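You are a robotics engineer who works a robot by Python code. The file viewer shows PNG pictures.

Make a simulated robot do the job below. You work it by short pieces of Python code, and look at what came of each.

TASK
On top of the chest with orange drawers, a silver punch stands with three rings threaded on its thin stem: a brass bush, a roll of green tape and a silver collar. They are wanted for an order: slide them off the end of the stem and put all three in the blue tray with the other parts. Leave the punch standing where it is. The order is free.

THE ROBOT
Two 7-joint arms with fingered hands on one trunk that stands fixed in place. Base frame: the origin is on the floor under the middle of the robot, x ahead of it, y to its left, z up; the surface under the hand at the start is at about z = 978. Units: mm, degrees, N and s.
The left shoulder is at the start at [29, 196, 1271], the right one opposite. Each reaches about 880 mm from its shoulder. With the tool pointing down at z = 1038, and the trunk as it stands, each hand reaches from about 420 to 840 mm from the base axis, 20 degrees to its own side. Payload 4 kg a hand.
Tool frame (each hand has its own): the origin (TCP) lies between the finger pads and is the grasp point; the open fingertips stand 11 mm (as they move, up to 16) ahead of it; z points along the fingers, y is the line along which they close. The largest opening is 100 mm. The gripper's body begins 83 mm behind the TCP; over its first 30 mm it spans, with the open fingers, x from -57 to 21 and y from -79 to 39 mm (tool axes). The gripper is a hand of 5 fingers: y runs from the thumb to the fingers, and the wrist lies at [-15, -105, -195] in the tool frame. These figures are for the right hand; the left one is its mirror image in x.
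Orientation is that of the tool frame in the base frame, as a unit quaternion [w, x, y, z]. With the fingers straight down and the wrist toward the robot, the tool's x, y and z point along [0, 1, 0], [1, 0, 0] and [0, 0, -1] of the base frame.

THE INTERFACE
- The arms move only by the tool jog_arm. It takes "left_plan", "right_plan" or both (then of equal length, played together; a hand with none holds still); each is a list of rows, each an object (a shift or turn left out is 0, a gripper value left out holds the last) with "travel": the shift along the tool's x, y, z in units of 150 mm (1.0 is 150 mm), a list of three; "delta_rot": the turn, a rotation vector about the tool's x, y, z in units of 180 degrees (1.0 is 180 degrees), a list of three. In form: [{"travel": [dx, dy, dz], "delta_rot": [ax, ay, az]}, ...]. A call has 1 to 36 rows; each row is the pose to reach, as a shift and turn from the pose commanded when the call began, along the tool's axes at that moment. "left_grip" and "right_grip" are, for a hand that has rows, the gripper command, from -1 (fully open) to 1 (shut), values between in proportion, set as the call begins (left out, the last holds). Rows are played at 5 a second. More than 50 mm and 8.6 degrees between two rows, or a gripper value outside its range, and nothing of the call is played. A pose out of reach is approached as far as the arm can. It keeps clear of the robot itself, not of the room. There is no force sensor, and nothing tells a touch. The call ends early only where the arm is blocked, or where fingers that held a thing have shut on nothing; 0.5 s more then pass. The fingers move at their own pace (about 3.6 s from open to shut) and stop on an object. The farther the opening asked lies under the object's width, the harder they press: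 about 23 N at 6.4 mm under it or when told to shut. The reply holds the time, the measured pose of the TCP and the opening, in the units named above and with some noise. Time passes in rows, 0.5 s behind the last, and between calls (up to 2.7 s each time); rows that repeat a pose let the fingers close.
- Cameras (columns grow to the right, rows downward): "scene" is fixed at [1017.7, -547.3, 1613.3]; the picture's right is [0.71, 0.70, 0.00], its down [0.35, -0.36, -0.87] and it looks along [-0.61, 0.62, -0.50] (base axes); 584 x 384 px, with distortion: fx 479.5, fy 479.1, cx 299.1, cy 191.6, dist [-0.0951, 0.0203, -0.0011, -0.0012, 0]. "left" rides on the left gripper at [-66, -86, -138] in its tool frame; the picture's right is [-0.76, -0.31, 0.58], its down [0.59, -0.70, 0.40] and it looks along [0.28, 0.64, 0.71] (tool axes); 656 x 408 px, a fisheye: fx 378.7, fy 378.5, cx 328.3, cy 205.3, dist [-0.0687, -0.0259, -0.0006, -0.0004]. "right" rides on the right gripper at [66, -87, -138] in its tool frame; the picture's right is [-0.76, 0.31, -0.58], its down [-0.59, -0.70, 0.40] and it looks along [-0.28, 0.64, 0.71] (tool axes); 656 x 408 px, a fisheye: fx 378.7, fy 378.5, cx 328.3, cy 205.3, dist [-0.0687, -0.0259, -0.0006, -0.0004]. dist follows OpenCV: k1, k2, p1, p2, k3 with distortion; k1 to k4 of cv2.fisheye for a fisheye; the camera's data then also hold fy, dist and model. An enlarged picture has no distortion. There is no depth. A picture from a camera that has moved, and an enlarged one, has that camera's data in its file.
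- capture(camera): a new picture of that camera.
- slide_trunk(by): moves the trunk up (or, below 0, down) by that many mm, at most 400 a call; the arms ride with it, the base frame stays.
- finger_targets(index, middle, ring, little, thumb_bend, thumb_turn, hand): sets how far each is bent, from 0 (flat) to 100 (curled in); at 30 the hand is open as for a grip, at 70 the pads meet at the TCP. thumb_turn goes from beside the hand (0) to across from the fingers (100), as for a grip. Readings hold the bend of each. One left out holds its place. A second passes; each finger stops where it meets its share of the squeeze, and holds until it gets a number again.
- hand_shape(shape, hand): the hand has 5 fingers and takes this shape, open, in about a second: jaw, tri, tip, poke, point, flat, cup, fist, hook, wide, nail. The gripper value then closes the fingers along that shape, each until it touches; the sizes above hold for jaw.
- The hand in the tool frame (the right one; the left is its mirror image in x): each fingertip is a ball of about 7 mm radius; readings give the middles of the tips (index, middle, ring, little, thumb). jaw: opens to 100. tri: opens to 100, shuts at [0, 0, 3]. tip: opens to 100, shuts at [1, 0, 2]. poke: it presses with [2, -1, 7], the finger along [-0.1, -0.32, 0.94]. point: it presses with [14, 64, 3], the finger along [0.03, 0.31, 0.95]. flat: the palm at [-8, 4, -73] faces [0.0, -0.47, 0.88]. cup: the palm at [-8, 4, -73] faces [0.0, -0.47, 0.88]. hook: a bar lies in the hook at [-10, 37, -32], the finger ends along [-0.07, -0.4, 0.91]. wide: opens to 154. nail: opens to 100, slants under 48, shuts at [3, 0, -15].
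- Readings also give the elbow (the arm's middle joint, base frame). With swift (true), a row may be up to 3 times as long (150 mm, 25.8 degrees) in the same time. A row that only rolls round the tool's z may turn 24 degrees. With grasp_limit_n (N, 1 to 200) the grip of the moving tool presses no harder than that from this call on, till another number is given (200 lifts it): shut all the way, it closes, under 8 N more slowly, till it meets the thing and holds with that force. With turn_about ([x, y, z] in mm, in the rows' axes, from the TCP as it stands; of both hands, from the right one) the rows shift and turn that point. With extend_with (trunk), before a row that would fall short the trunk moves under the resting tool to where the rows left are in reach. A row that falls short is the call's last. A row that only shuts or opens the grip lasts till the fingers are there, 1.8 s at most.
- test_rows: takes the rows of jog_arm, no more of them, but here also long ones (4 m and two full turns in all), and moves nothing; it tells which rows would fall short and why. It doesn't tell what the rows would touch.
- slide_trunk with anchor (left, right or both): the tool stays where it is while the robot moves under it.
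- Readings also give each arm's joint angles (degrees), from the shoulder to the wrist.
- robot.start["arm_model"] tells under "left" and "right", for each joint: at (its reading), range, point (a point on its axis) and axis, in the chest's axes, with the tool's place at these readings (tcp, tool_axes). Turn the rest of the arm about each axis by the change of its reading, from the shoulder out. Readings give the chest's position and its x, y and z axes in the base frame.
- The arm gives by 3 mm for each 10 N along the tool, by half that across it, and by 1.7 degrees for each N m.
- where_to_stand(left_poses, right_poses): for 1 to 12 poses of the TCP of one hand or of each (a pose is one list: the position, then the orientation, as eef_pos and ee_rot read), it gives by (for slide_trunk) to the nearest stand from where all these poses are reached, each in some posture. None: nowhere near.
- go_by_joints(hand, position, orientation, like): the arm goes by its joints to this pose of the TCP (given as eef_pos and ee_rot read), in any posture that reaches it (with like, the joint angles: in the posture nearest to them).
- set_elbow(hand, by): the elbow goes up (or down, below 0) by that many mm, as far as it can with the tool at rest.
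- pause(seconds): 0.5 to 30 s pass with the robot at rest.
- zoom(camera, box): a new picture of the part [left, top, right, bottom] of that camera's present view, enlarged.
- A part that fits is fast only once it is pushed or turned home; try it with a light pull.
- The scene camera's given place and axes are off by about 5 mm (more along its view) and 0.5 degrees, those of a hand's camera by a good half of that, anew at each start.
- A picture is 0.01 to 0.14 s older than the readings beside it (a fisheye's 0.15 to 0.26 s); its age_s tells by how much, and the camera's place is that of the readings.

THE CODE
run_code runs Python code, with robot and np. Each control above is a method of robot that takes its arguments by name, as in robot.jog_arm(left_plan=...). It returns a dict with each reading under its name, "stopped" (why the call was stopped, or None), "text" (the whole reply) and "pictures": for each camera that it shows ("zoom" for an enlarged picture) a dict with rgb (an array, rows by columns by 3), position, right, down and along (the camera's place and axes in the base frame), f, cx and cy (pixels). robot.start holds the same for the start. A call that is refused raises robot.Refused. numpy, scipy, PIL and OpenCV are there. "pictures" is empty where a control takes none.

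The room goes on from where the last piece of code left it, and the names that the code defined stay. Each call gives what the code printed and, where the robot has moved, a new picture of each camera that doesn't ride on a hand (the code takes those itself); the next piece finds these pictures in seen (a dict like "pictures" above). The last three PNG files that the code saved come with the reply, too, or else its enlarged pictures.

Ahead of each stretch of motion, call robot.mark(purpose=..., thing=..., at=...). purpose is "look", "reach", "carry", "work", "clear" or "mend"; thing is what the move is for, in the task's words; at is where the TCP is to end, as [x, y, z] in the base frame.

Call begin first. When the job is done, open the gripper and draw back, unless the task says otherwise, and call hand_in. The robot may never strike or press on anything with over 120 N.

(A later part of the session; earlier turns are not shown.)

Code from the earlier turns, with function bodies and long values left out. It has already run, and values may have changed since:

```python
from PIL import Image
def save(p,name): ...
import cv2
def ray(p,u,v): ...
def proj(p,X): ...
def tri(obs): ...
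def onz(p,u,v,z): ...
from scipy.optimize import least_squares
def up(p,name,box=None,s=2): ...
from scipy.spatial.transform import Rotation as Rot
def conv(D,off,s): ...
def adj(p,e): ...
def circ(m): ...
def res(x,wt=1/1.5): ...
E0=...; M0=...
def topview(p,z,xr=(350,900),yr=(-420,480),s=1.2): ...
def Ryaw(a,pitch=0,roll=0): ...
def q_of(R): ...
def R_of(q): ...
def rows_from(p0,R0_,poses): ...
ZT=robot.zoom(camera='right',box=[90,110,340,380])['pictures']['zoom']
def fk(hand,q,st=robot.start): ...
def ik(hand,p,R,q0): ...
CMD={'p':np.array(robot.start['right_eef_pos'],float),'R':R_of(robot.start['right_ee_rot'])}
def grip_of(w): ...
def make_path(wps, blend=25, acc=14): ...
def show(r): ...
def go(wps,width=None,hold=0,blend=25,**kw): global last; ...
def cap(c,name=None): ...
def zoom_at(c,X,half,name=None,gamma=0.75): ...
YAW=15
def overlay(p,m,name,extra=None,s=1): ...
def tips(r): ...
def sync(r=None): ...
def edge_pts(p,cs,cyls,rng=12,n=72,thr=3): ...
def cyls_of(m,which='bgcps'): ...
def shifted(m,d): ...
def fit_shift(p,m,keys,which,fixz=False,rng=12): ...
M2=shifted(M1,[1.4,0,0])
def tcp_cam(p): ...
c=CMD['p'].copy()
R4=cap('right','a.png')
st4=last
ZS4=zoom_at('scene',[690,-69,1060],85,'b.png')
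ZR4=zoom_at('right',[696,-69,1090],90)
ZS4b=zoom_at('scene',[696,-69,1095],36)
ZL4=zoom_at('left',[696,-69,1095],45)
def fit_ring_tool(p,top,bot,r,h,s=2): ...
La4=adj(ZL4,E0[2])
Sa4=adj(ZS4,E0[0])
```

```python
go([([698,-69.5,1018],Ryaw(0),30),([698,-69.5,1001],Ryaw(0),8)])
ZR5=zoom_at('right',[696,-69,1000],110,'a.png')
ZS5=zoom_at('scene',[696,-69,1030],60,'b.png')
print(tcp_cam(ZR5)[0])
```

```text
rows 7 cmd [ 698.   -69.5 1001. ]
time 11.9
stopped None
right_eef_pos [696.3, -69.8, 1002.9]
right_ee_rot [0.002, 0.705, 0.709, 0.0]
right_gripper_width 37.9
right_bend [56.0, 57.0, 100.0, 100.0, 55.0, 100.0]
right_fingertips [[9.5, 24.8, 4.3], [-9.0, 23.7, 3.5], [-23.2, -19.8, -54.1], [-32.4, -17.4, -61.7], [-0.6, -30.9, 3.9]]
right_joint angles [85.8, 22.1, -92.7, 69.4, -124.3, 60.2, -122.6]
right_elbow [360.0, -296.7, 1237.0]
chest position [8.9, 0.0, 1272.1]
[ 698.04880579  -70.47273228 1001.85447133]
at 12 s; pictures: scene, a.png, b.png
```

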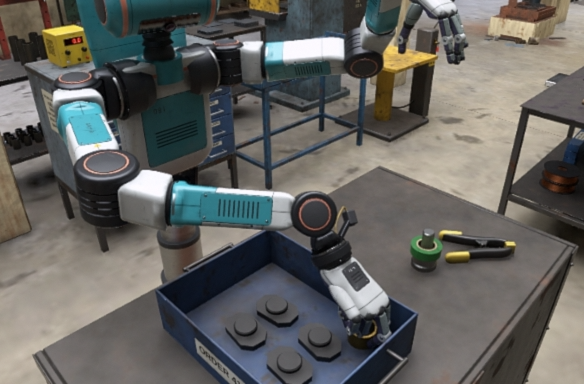

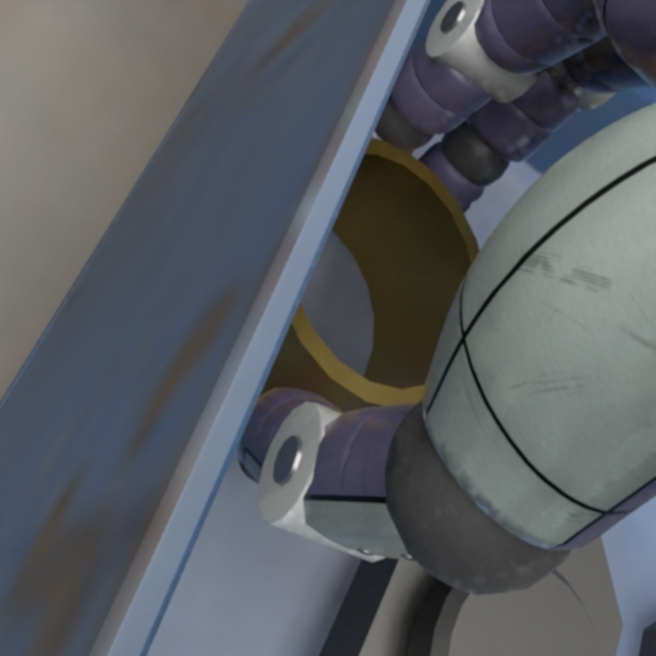

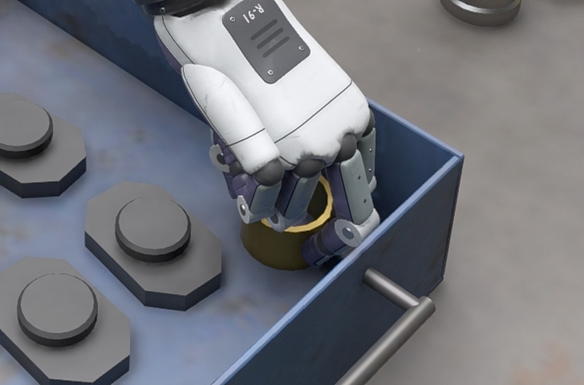

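```python
robot.mark(purpose='clear',thing='brass bush',at=[698,-69.5,1001])
go([],width=82,hold=1)
assert last['right_gripper_width']>70
robot.mark(purpose='reach',thing='roll of green tape',at=[662,181,1025])
go([([696,-69.5,1112],Ryaw(0),35),([662,180.5,1112],Ryaw(YAW),45),([662,180.5,1062],Ryaw(YAW),25)],blend=30)
st6=last
ZR6=zoom_at('right',[662,180,1025],90); overlay(ZR6,None,'a.png',tips(last),2)
ZS6=zoom_at('scene',[661,179,1045],48); overlay(adj(ZS6,E0[0]),None,'b.png',tips(last),2)
print(tcp_cam(ZR6)[0],fit_shift(ZR6,M2,['gt','gb','pb'],'gcps',True,20))
print('scene',fit_shift(adj(ZS6,E0[0]),M0,['gt','gb','pb'],'gcps',True,6))
```

```text
rows 1 cmd [ 698.   -69.5 1001. ]
time 13.8
stopped None
right_eef_pos [697.0, -69.9, 1000.7]
right_ee_rot [0.001, 0.706, 0.708, -0.001]
right_gripper_width 82.9
right_bend [37.0, 38.0, 94.0, 96.0, 36.0, 98.0]
right_fingertips [[8.3, 46.7, 2.4], [-7.3, 48.0, 3.6], [-23.4, -17.5, -40.8], [-33.0, -15.4, -50.0], [-0.5, -49.9, 2.9]]
right_joint angles [85.6, 22.1, -92.8, 69.3, -124.3, 60.1, -122.6]
right_elbow [355.5, -294.3, 1235.0]
chest position [9.4, -0.1, 1272.1]
rows 14 cmd [ 662.   180.5 1062. ]
time 17.1
stopped None
right_eef_pos [661.4, 179.6, 1060.9]
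right_ee_rot [0.003, 0.609, 0.793, 0.001]
right_gripper_width 82.8
right_bend [37.0, 38.0, 94.0, 96.0, 36.0, 98.0]
right_fingertips [[8.3, 46.7, 2.4], [-7.3, 48.0, 3.6], [-23.4, -17.5, -40.8], [-33.0, -15.8, -48.8], [-0.5, -49.9, 2.9]]
right_joint angles [90.8, -9.2, -91.5, 47.8, -117.3, 61.9, -130.6]
right_elbow [362.2, -113.5, 1264.5]
chest position [9.3, 0.0, 1272.1]
[ 660.12010641  179.86692519 1061.78720013] (array([-1.42416033e-01, -2.86065941e-01,  5.86495119e-05]), np.float64(0.10348329974241643), 102)
scene (array([-2.94444367e-01, -4.66624338e-03,  9.72284742e-06]), np.float64(0.19384381768396608), 120)
at 17 s; pictures: scene, a.png, b.png
```

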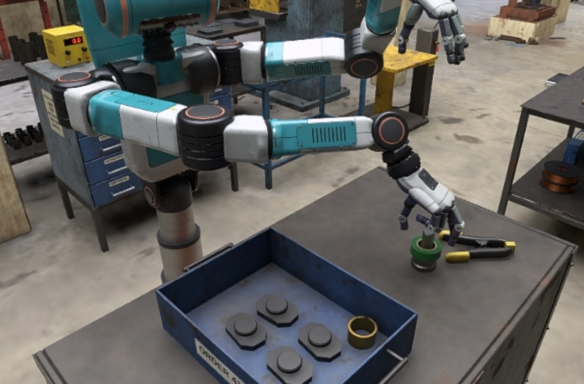

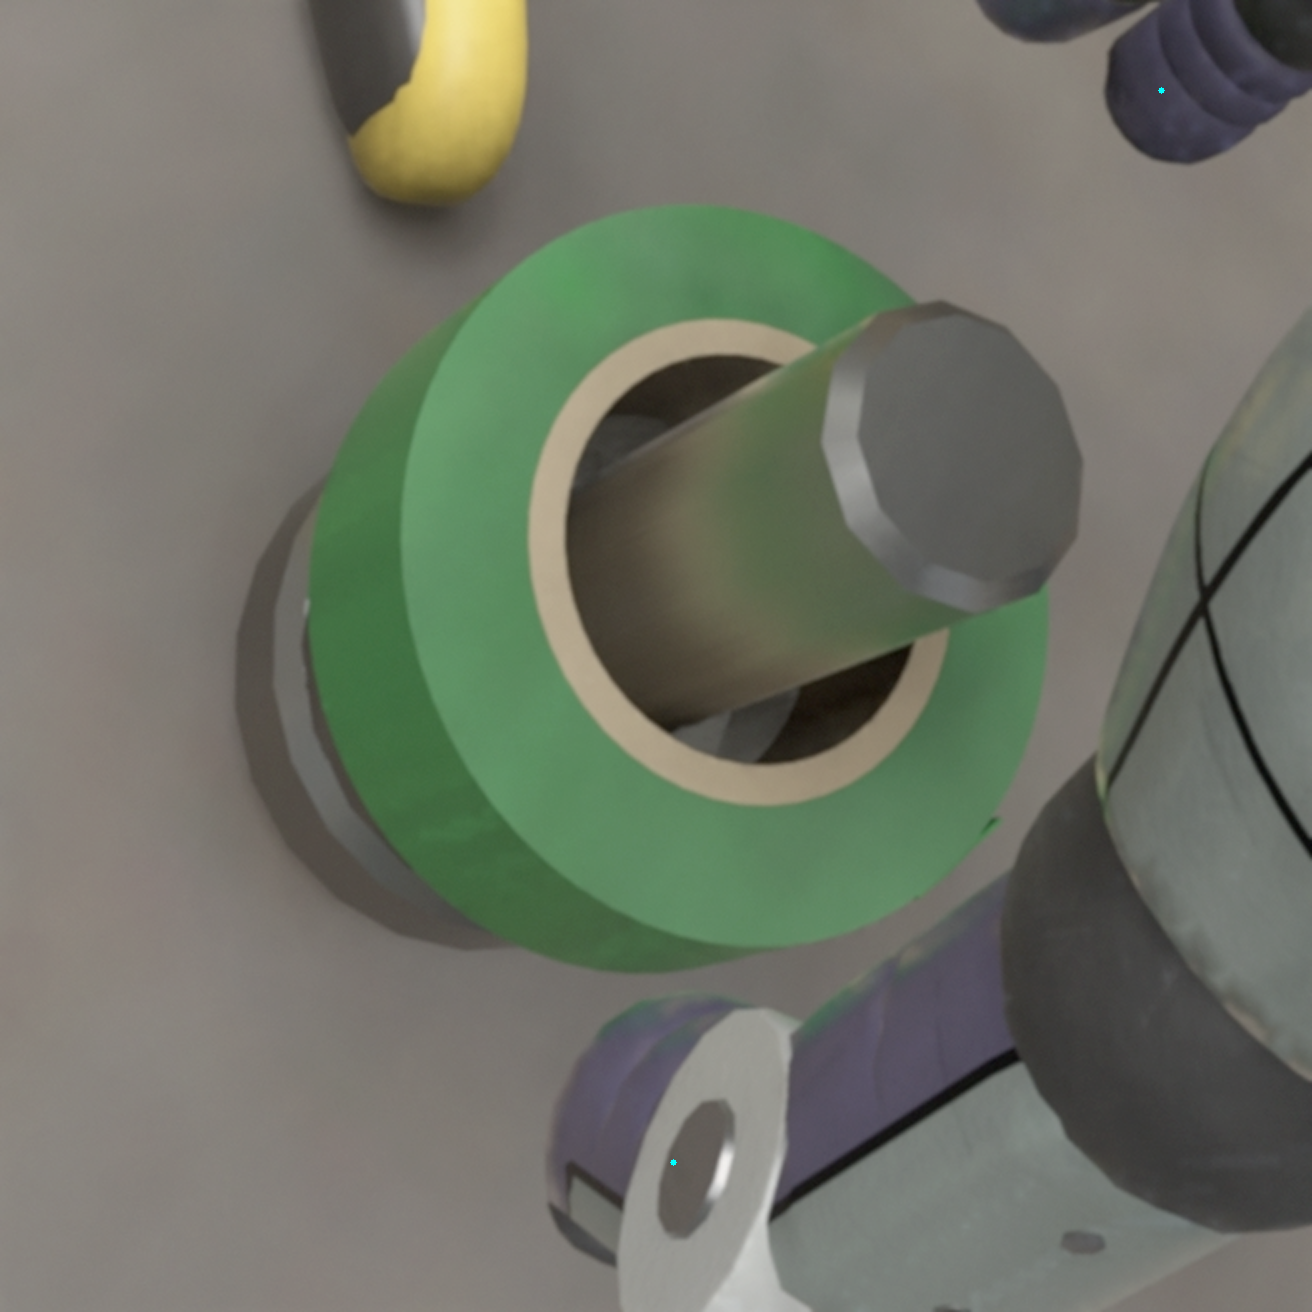

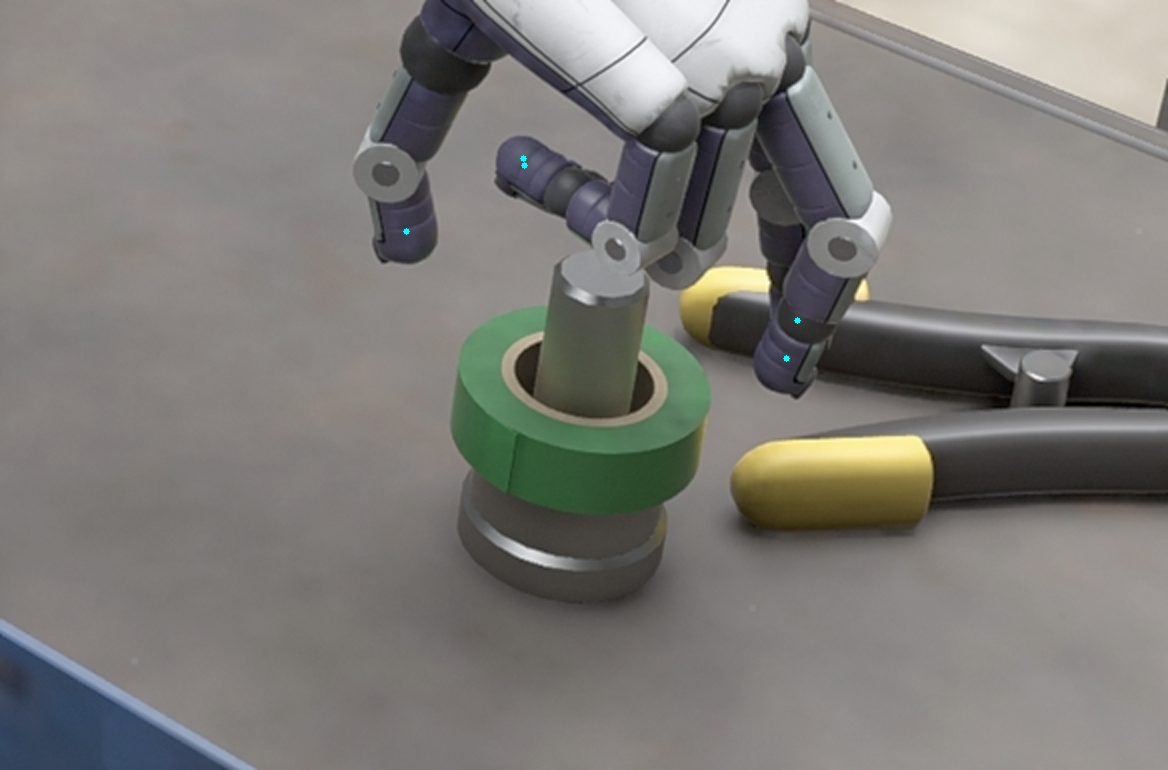

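```python
go([([663.8,180.3,1026.5],Ryaw(YAW),18)])
go([],width=0,hold=1,grasp_limit_n=8)
st7=last
ZR7=zoom_at('right',[662,180,1025],100); overlay(ZR7,None,'a.png',tips(last),1)
ZS7=zoom_at('scene',[661,179,1035],48); overlay(adj(ZS7,E0[0]),None,'b.png',tips(last),2)
print(tcp_cam(ZR7)[0],fit_shift(ZR7,M2,['gt','gb'],'gcps',True,20))
print('scene',fit_shift(adj(ZS7,E0[0]),M0,['gt','gb'],'gcps',True,6))
```

```text
rows 4 cmd [ 663.8  180.3 1026.5]
time 18.1
stopped None
right_eef_pos [662.5, 181.1, 1028.3]
right_ee_rot [0.003, 0.609, 0.793, 0.001]
right_gripper_width 82.8
right_bend [37.0, 38.0, 94.0, 96.0, 36.0, 98.0]
right_fingertips [[8.3, 46.7, 2.4], [-7.3, 48.0, 3.6], [-23.4, -17.5, -40.8], [-33.0, -15.8, -48.8], [-0.5, -49.9, 2.9]]
right_joint angles [87.9, -10.2, -93.1, 45.4, -118.6, 58.9, -130.5]
right_elbow [360.8, -106.5, 1249.2]
chest position [9.4, 0.0, 1272.0]
rows 1 cmd [ 663.8  180.3 1026.5]
time 20.2
stopped None
right_eef_pos [662.5, 179.7, 1029.1]
right_ee_rot [0.003, 0.609, 0.793, 0.001]
right_gripper_width 53.8
right_bend [49.0, 49.0, 97.0, 100.0, 48.0, 99.0]
right_fingertips [[9.3, 32.9, 3.8], [-8.3, 33.7, 4.2], [-22.9, -19.9, -47.7], [-31.3, -17.8, -56.7], [0.9, -37.3, 3.9]]
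right_joint angles [88.0, -10.2, -93.1, 45.4, -118.6, 58.9, -130.5]
right_elbow [357.4, -104.2, 1248.5]
chest position [9.3, 0.0, 1272.1]
[ 662.45801298  181.15351799 1026.96527889] (array([-7.50826065e-01,  2.91244477e-01, -3.27690676e-05]), np.float64(0.0684565834263644), 58)
scene (array([ 4.74338502e-01,  3.27634987e-01, -7.52448724e-06]), np.float64(0.1280311668620353), 88)
at 20 s; pictures: scene, a.png, b.png
```

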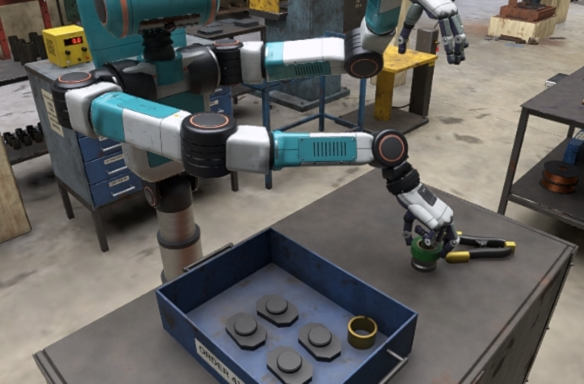

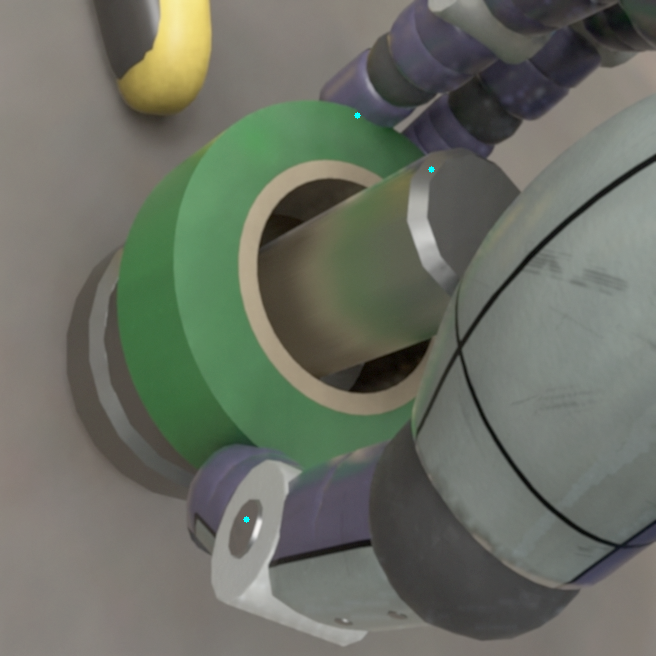

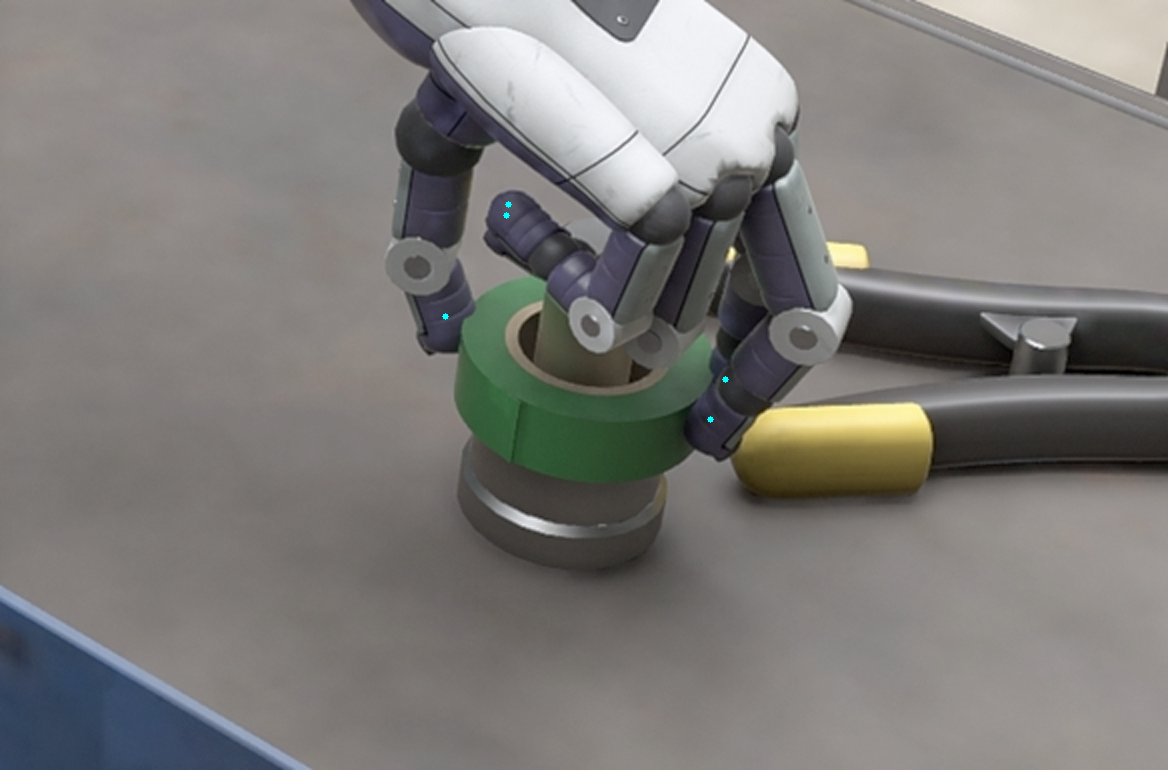

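```python
ZS7t=zoom_at('scene',[600,-90,990],85)
q=adj(ZS7t,E0[0])
def tv(p,z,name,circles):
    xr=(430,780);yr=(-180,0);s=3
    im=topview(p,z,xr,yr,s)
    for x,y,r in circles: cv2.circle(im,(int((yr[1]-y)*s),int((xr[1]-x)*s)),int(r*s),(0,255,0),1)
    return im
cs=[(599,-73,31),(503,-69,24)]
Image.fromarray(np.hstack([tv(q,992,'',cs),tv(adj(ZT,E0[1]),992,'',cs)])).save('a.png')
```

```text
at 20 s; pictures: a.png
```

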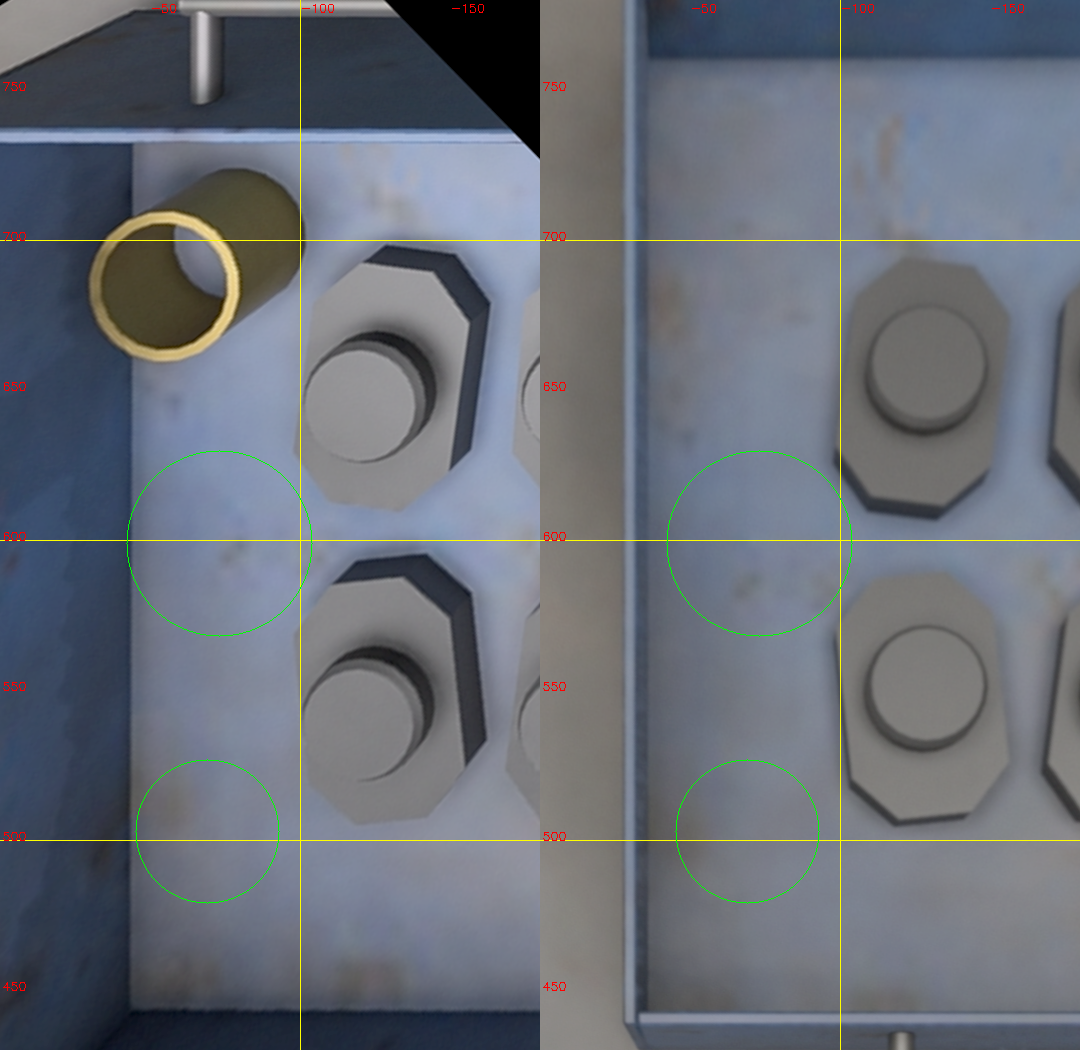

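```python
robot.mark(purpose='carry',thing='roll of green tape',at=[600,-73,998])
c=CMD['p'].copy()
go([([c[0],c[1],1085],Ryaw(YAW),13),([c[0],c[1],1115],Ryaw(YAW),30),([600.5,-72.5,1115],Ryaw(0),45),([600.5,-72.5,1092],Ryaw(0),25)])
st8=last
ZR8=zoom_at('right',[600,-73,1080],120,'a.png')
ZS8=zoom_at('scene',[600,-73,1080],50,'b.png')
ZP8=zoom_at('left',[662,180,1015],40,'c.png')
print(tcp_cam(ZR8)[0])
```

```text
rows 15 cmd [ 600.5  -72.5 1092. ]
time 23.6
stopped None
right_eef_pos [598.7, -73.2, 1091.0]
right_ee_rot [0.002, 0.707, 0.707, -0.002]
right_gripper_width 54.5
right_bend [49.0, 49.0, 100.0, 100.0, 48.0, 100.0]
right_fingertips [[8.8, 33.1, 4.5], [-9.5, 33.4, 3.9], [-22.6, -19.4, -54.9], [-31.7, -17.3, -62.6], [0.9, -37.3, 3.9]]
right_joint angles [95.1, 33.7, -91.6, 98.6, -121.7, 75.3, -110.5]
right_elbow [332.0, -361.2, 1287.8]
chest position [9.0, -1.2, 1269.4]
[ 599.82982427  -72.43494569 1091.89051315]
at 24 s; pictures: scene, a.png, b.png, c.png
```

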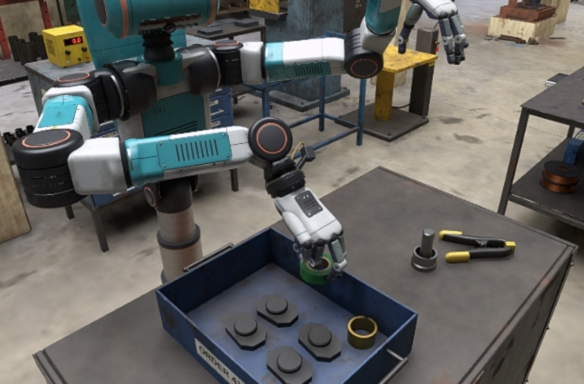

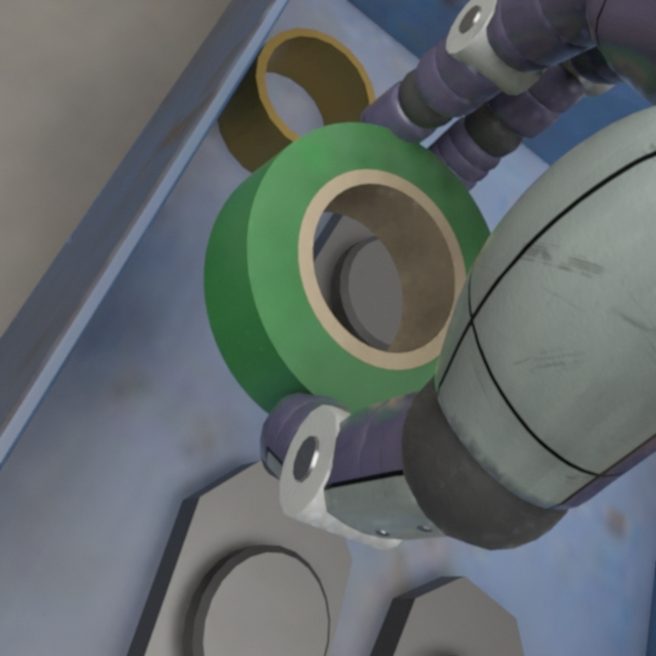

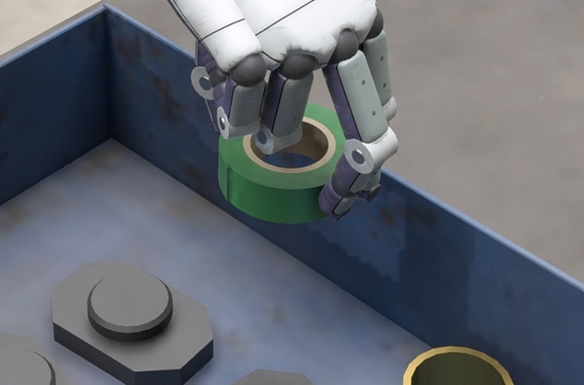

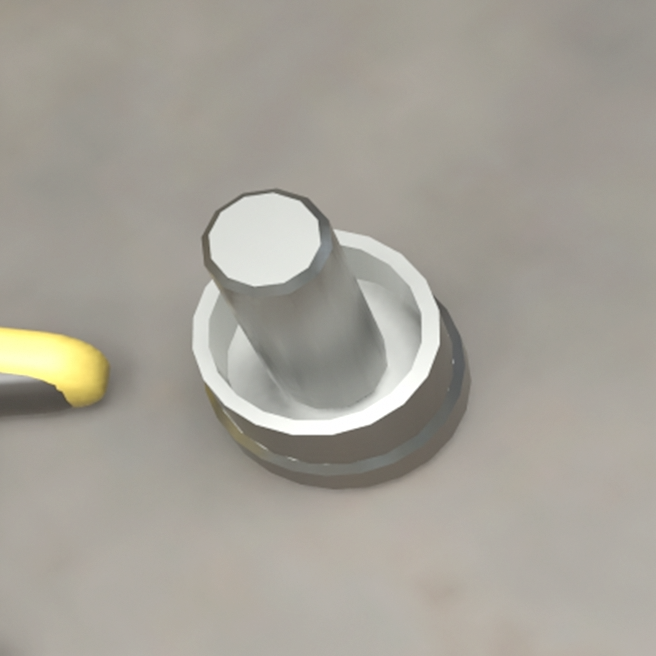

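```python
c,tilt,e=fit_ring_tool(ZR8,[(247,260),(253,205),(275,160),(310,131),(355,122),(400,133),(445,165),(480,215),(256,315),(280,362)],[(204,280),(212,230),(212,330),(235,376),(260,405)],31.1,19,s=1)
print(c,tilt,e)
assert abs(c[0])<3 and abs(c[1])<4 and np.abs(tilt).max()<8
zt=981+c[2]+9.5-0.5;print(zt)
go([([600.5,-72.8,zt+17],Ryaw(0),30),([600.5,-72.8,zt],Ryaw(0),8)])
ZR9=zoom_at('right',[600,-73,995],110,'a.png')
ZS9=zoom_at('scene',[600,-73,1010],50,'b.png')
print(tcp_cam(ZR9)[0])
```

```text
[-1.5  3.2 10. ] [-2.2  0.7] 0.29
1000.0
rows 7 cmd [ 600.5  -72.8 1000. ]
time 25.5
stopped None
right_eef_pos [600.1, -73.1, 1000.3]
right_ee_rot [0.002, 0.707, 0.707, 0.002]
right_gripper_width 54.5
right_bend [49.0, 49.0, 100.0, 100.0, 48.0, 100.0]
right_fingertips [[8.8, 33.1, 4.5], [-9.5, 33.4, 3.9], [-22.6, -19.4, -54.9], [-31.7, -17.3, -62.6], [0.9, -37.3, 3.9]]
right_joint angles [86.8, 33.2, -95.7, 97.3, -131.3, 68.6, -105.9]
right_elbow [333.2, -358.9, 1240.4]
chest position [9.1, -1.0, 1269.4]
[599.81128666 -73.80532673 999.51539543]
at 25 s; pictures: scene, a.png, b.png
```

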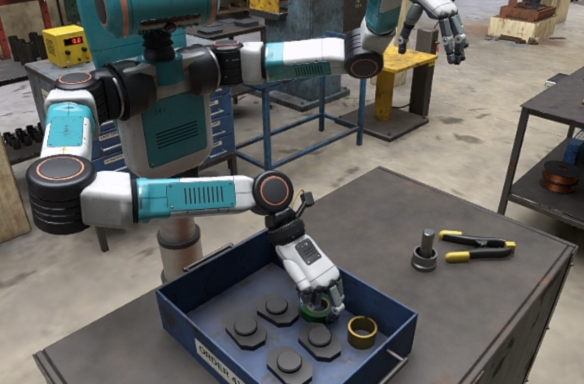

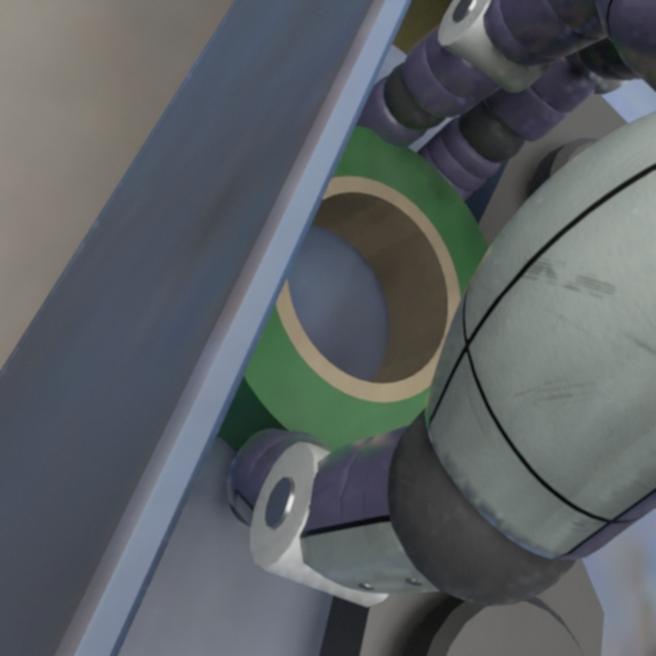

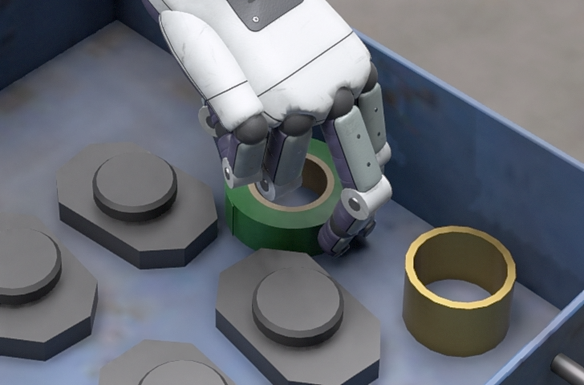

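```python
a=np.linspace(0,2*np.pi,24,endpoint=False)
def stem_in(s,zt=-56):
    P=np.vstack([np.c_[0.5+12*np.cos(a),-1+12*np.sin(a),np.full(24,zt)]])
    return P@R_of(s['right_ee_rot']).T+np.array(s['right_eef_pos'])
overlay(adj(ZL4,E0[2]),None,'a.png',stem_in(st4),2)
overlay(adj(ZS7,E0[0]),None,'b.png',stem_in(st7),2)
ZL9=zoom_at('left',[600,-73,1060],42)
overlay(adj(ZL9,E0[2]),None,'c.png',stem_in(last),2)
print('handle end',tri([(adj(ZS7,E0[0]),735/2,455/2),(ZR7,165,100),(adj(ZP8,E0[2]),92,385)]))
```

```text
handle end (array([689.06814683, 221.26459026, 986.61472844]), [array([0.8, 0.9, 0.7]), array([-1.4,  0.1, -1. ]), array([ 0.6, -1. ,  0.3])])
at 25 s; pictures: a.png, b.png, c.png
```

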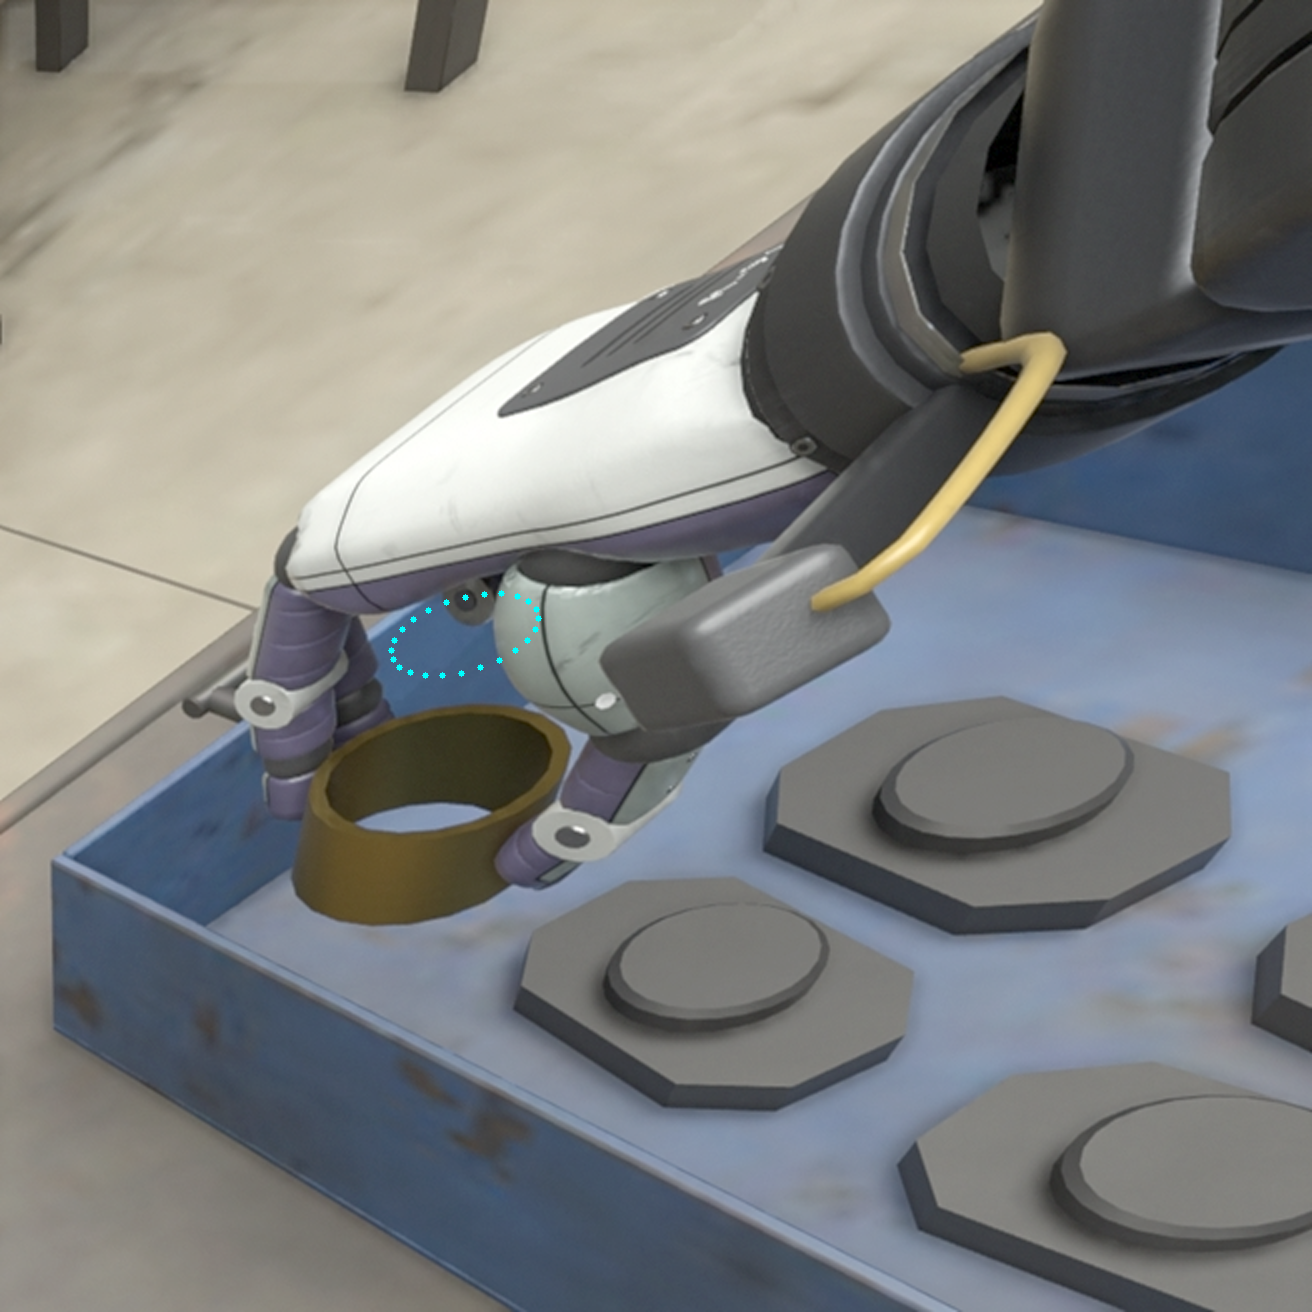

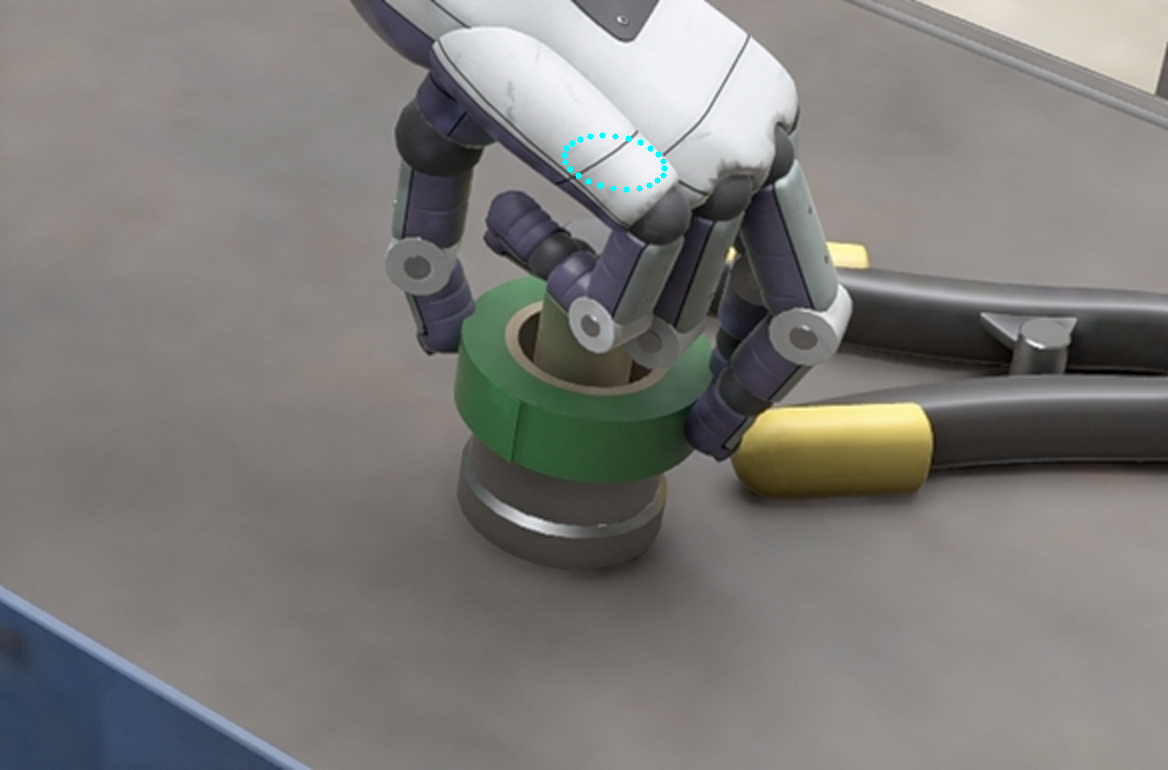

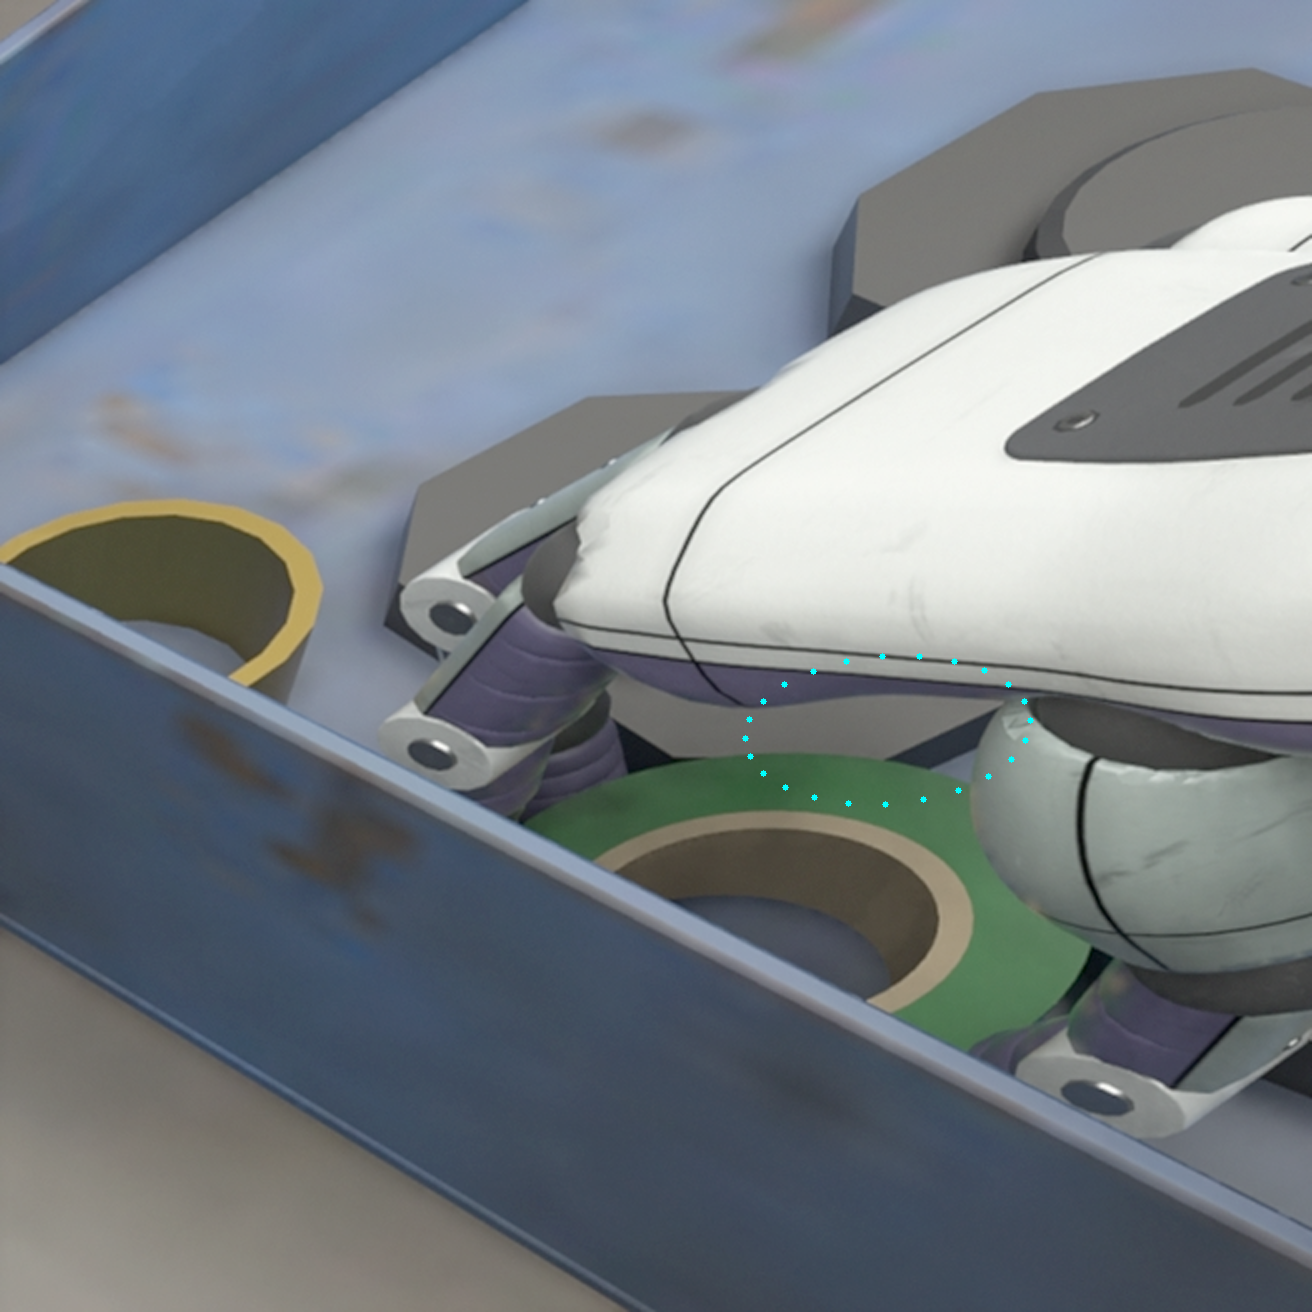

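```python
def in_tool(p,s):
    R=R_of(s['right_ee_rot']);q=dict(p);q['position']=R.T@(p['position']-np.array(s['right_eef_pos']))
    for k in('right','down','along'):q[k]=R.T@p[k]
    return q
print('thumb ball',tri([(in_tool(adj(ZL9,E0[2]),last),1170/2,810/2),(in_tool(adj(ZL4,E0[2]),st4),300,320),(in_tool(R4,st4),410,285)]))
robot.mark(purpose='clear',thing='roll of green tape',at=[600.5,-72.8,998.5])
go([([600.5,-72.8,998.5],Ryaw(0),8)],width=75,hold=3)
assert last['right_gripper_width']>69
robot.mark(purpose='reach',thing='silver collar',at=[662.5,180,1007])
YC=11
go([([600.5,-72.8,1112],Ryaw(0),35),([663.3,179.6,1112],Ryaw(YC),45),([663.3,179.6,1040],Ryaw(YC),22)],blend=30)
st10=last
ZR10=zoom_at('right',[662,180,1020],100); overlay(ZR10,None,'a.png',tips(last),2)
ZS10=zoom_at('scene',[661,179,1030],48); overlay(adj(ZS10,E0[0]),None,'b.png',tips(last),2)
_circ=circ
def circ(m):
    d=_circ(m);d['ct']=(m['cx'],m['cy'],m['zgb'],m['rc']);return d
print(tcp_cam(ZR10)[0],fit_shift(ZR10,M2,['ct','pb'],'cps',True,10))
print('scene',fit_shift(adj(ZS10,E0[0]),M0,['ct','pb'],'cps',True,4))
```

```text
thumb ball (array([  5.45071981, -31.77429336, -70.89149552]), [array([ 0.2, -0.3,  0.2]), array([ 0.2,  1. , -0.4]), array([-0.4, -0.7,  0.2])])
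rows 4 cmd [600.5 -72.8 998.5]
time 26.8
stopped None
right_eef_pos [599.9, -73.7, 997.1]
right_ee_rot [0.002, 0.707, 0.707, 0.002]
right_gripper_width 73.9
right_bend [41.0, 40.0, 96.0, 99.0, 39.0, 100.0]
right_fingertips [[9.1, 44.3, 2.6], [-8.9, 45.0, 3.9], [-22.8, -17.5, -44.7], [-32.8, -17.0, -53.6], [-0.1, -45.1, 2.5]]
right_joint angles [86.7, 33.3, -95.8, 97.3, -131.5, 68.4, -105.8]
right_elbow [331.5, -359.1, 1239.6]
chest position [9.1, -1.0, 1269.4]
rows 15 cmd [ 663.3  179.6 1040. ]
time 30.2
stopped None
right_eef_pos [660.7, 177.9, 1038.7]
right_ee_rot [-0.001, 0.635, 0.772, 0.0]
right_gripper_width 73.8
right_bend [41.0, 40.0, 94.0, 96.0, 39.0, 99.0]
right_fingertips [[9.1, 44.3, 2.6], [-8.9, 45.0, 3.9], [-24.7, -15.9, -41.1], [-33.0, -15.9, -48.6], [0.0, -45.0, 1.3]]
right_joint angles [89.2, -10.7, -92.8, 45.5, -119.0, 61.8, -126.5]
right_elbow [360.3, -102.3, 1254.6]
chest position [9.1, -0.9, 1269.4]
[ 663.28174194  179.81879431 1039.24777469] (array([ 9.42393581e-01, -9.49978017e-01, -4.72203530e-05]), np.float64(0.13217233725995925), 72)
scene (array([ 7.93560242e-02, -9.14008343e-02,  2.63696826e-06]), np.float64(0.3215430287130818), 56)
at 30 s; pictures: scene, a.png, b.png
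```

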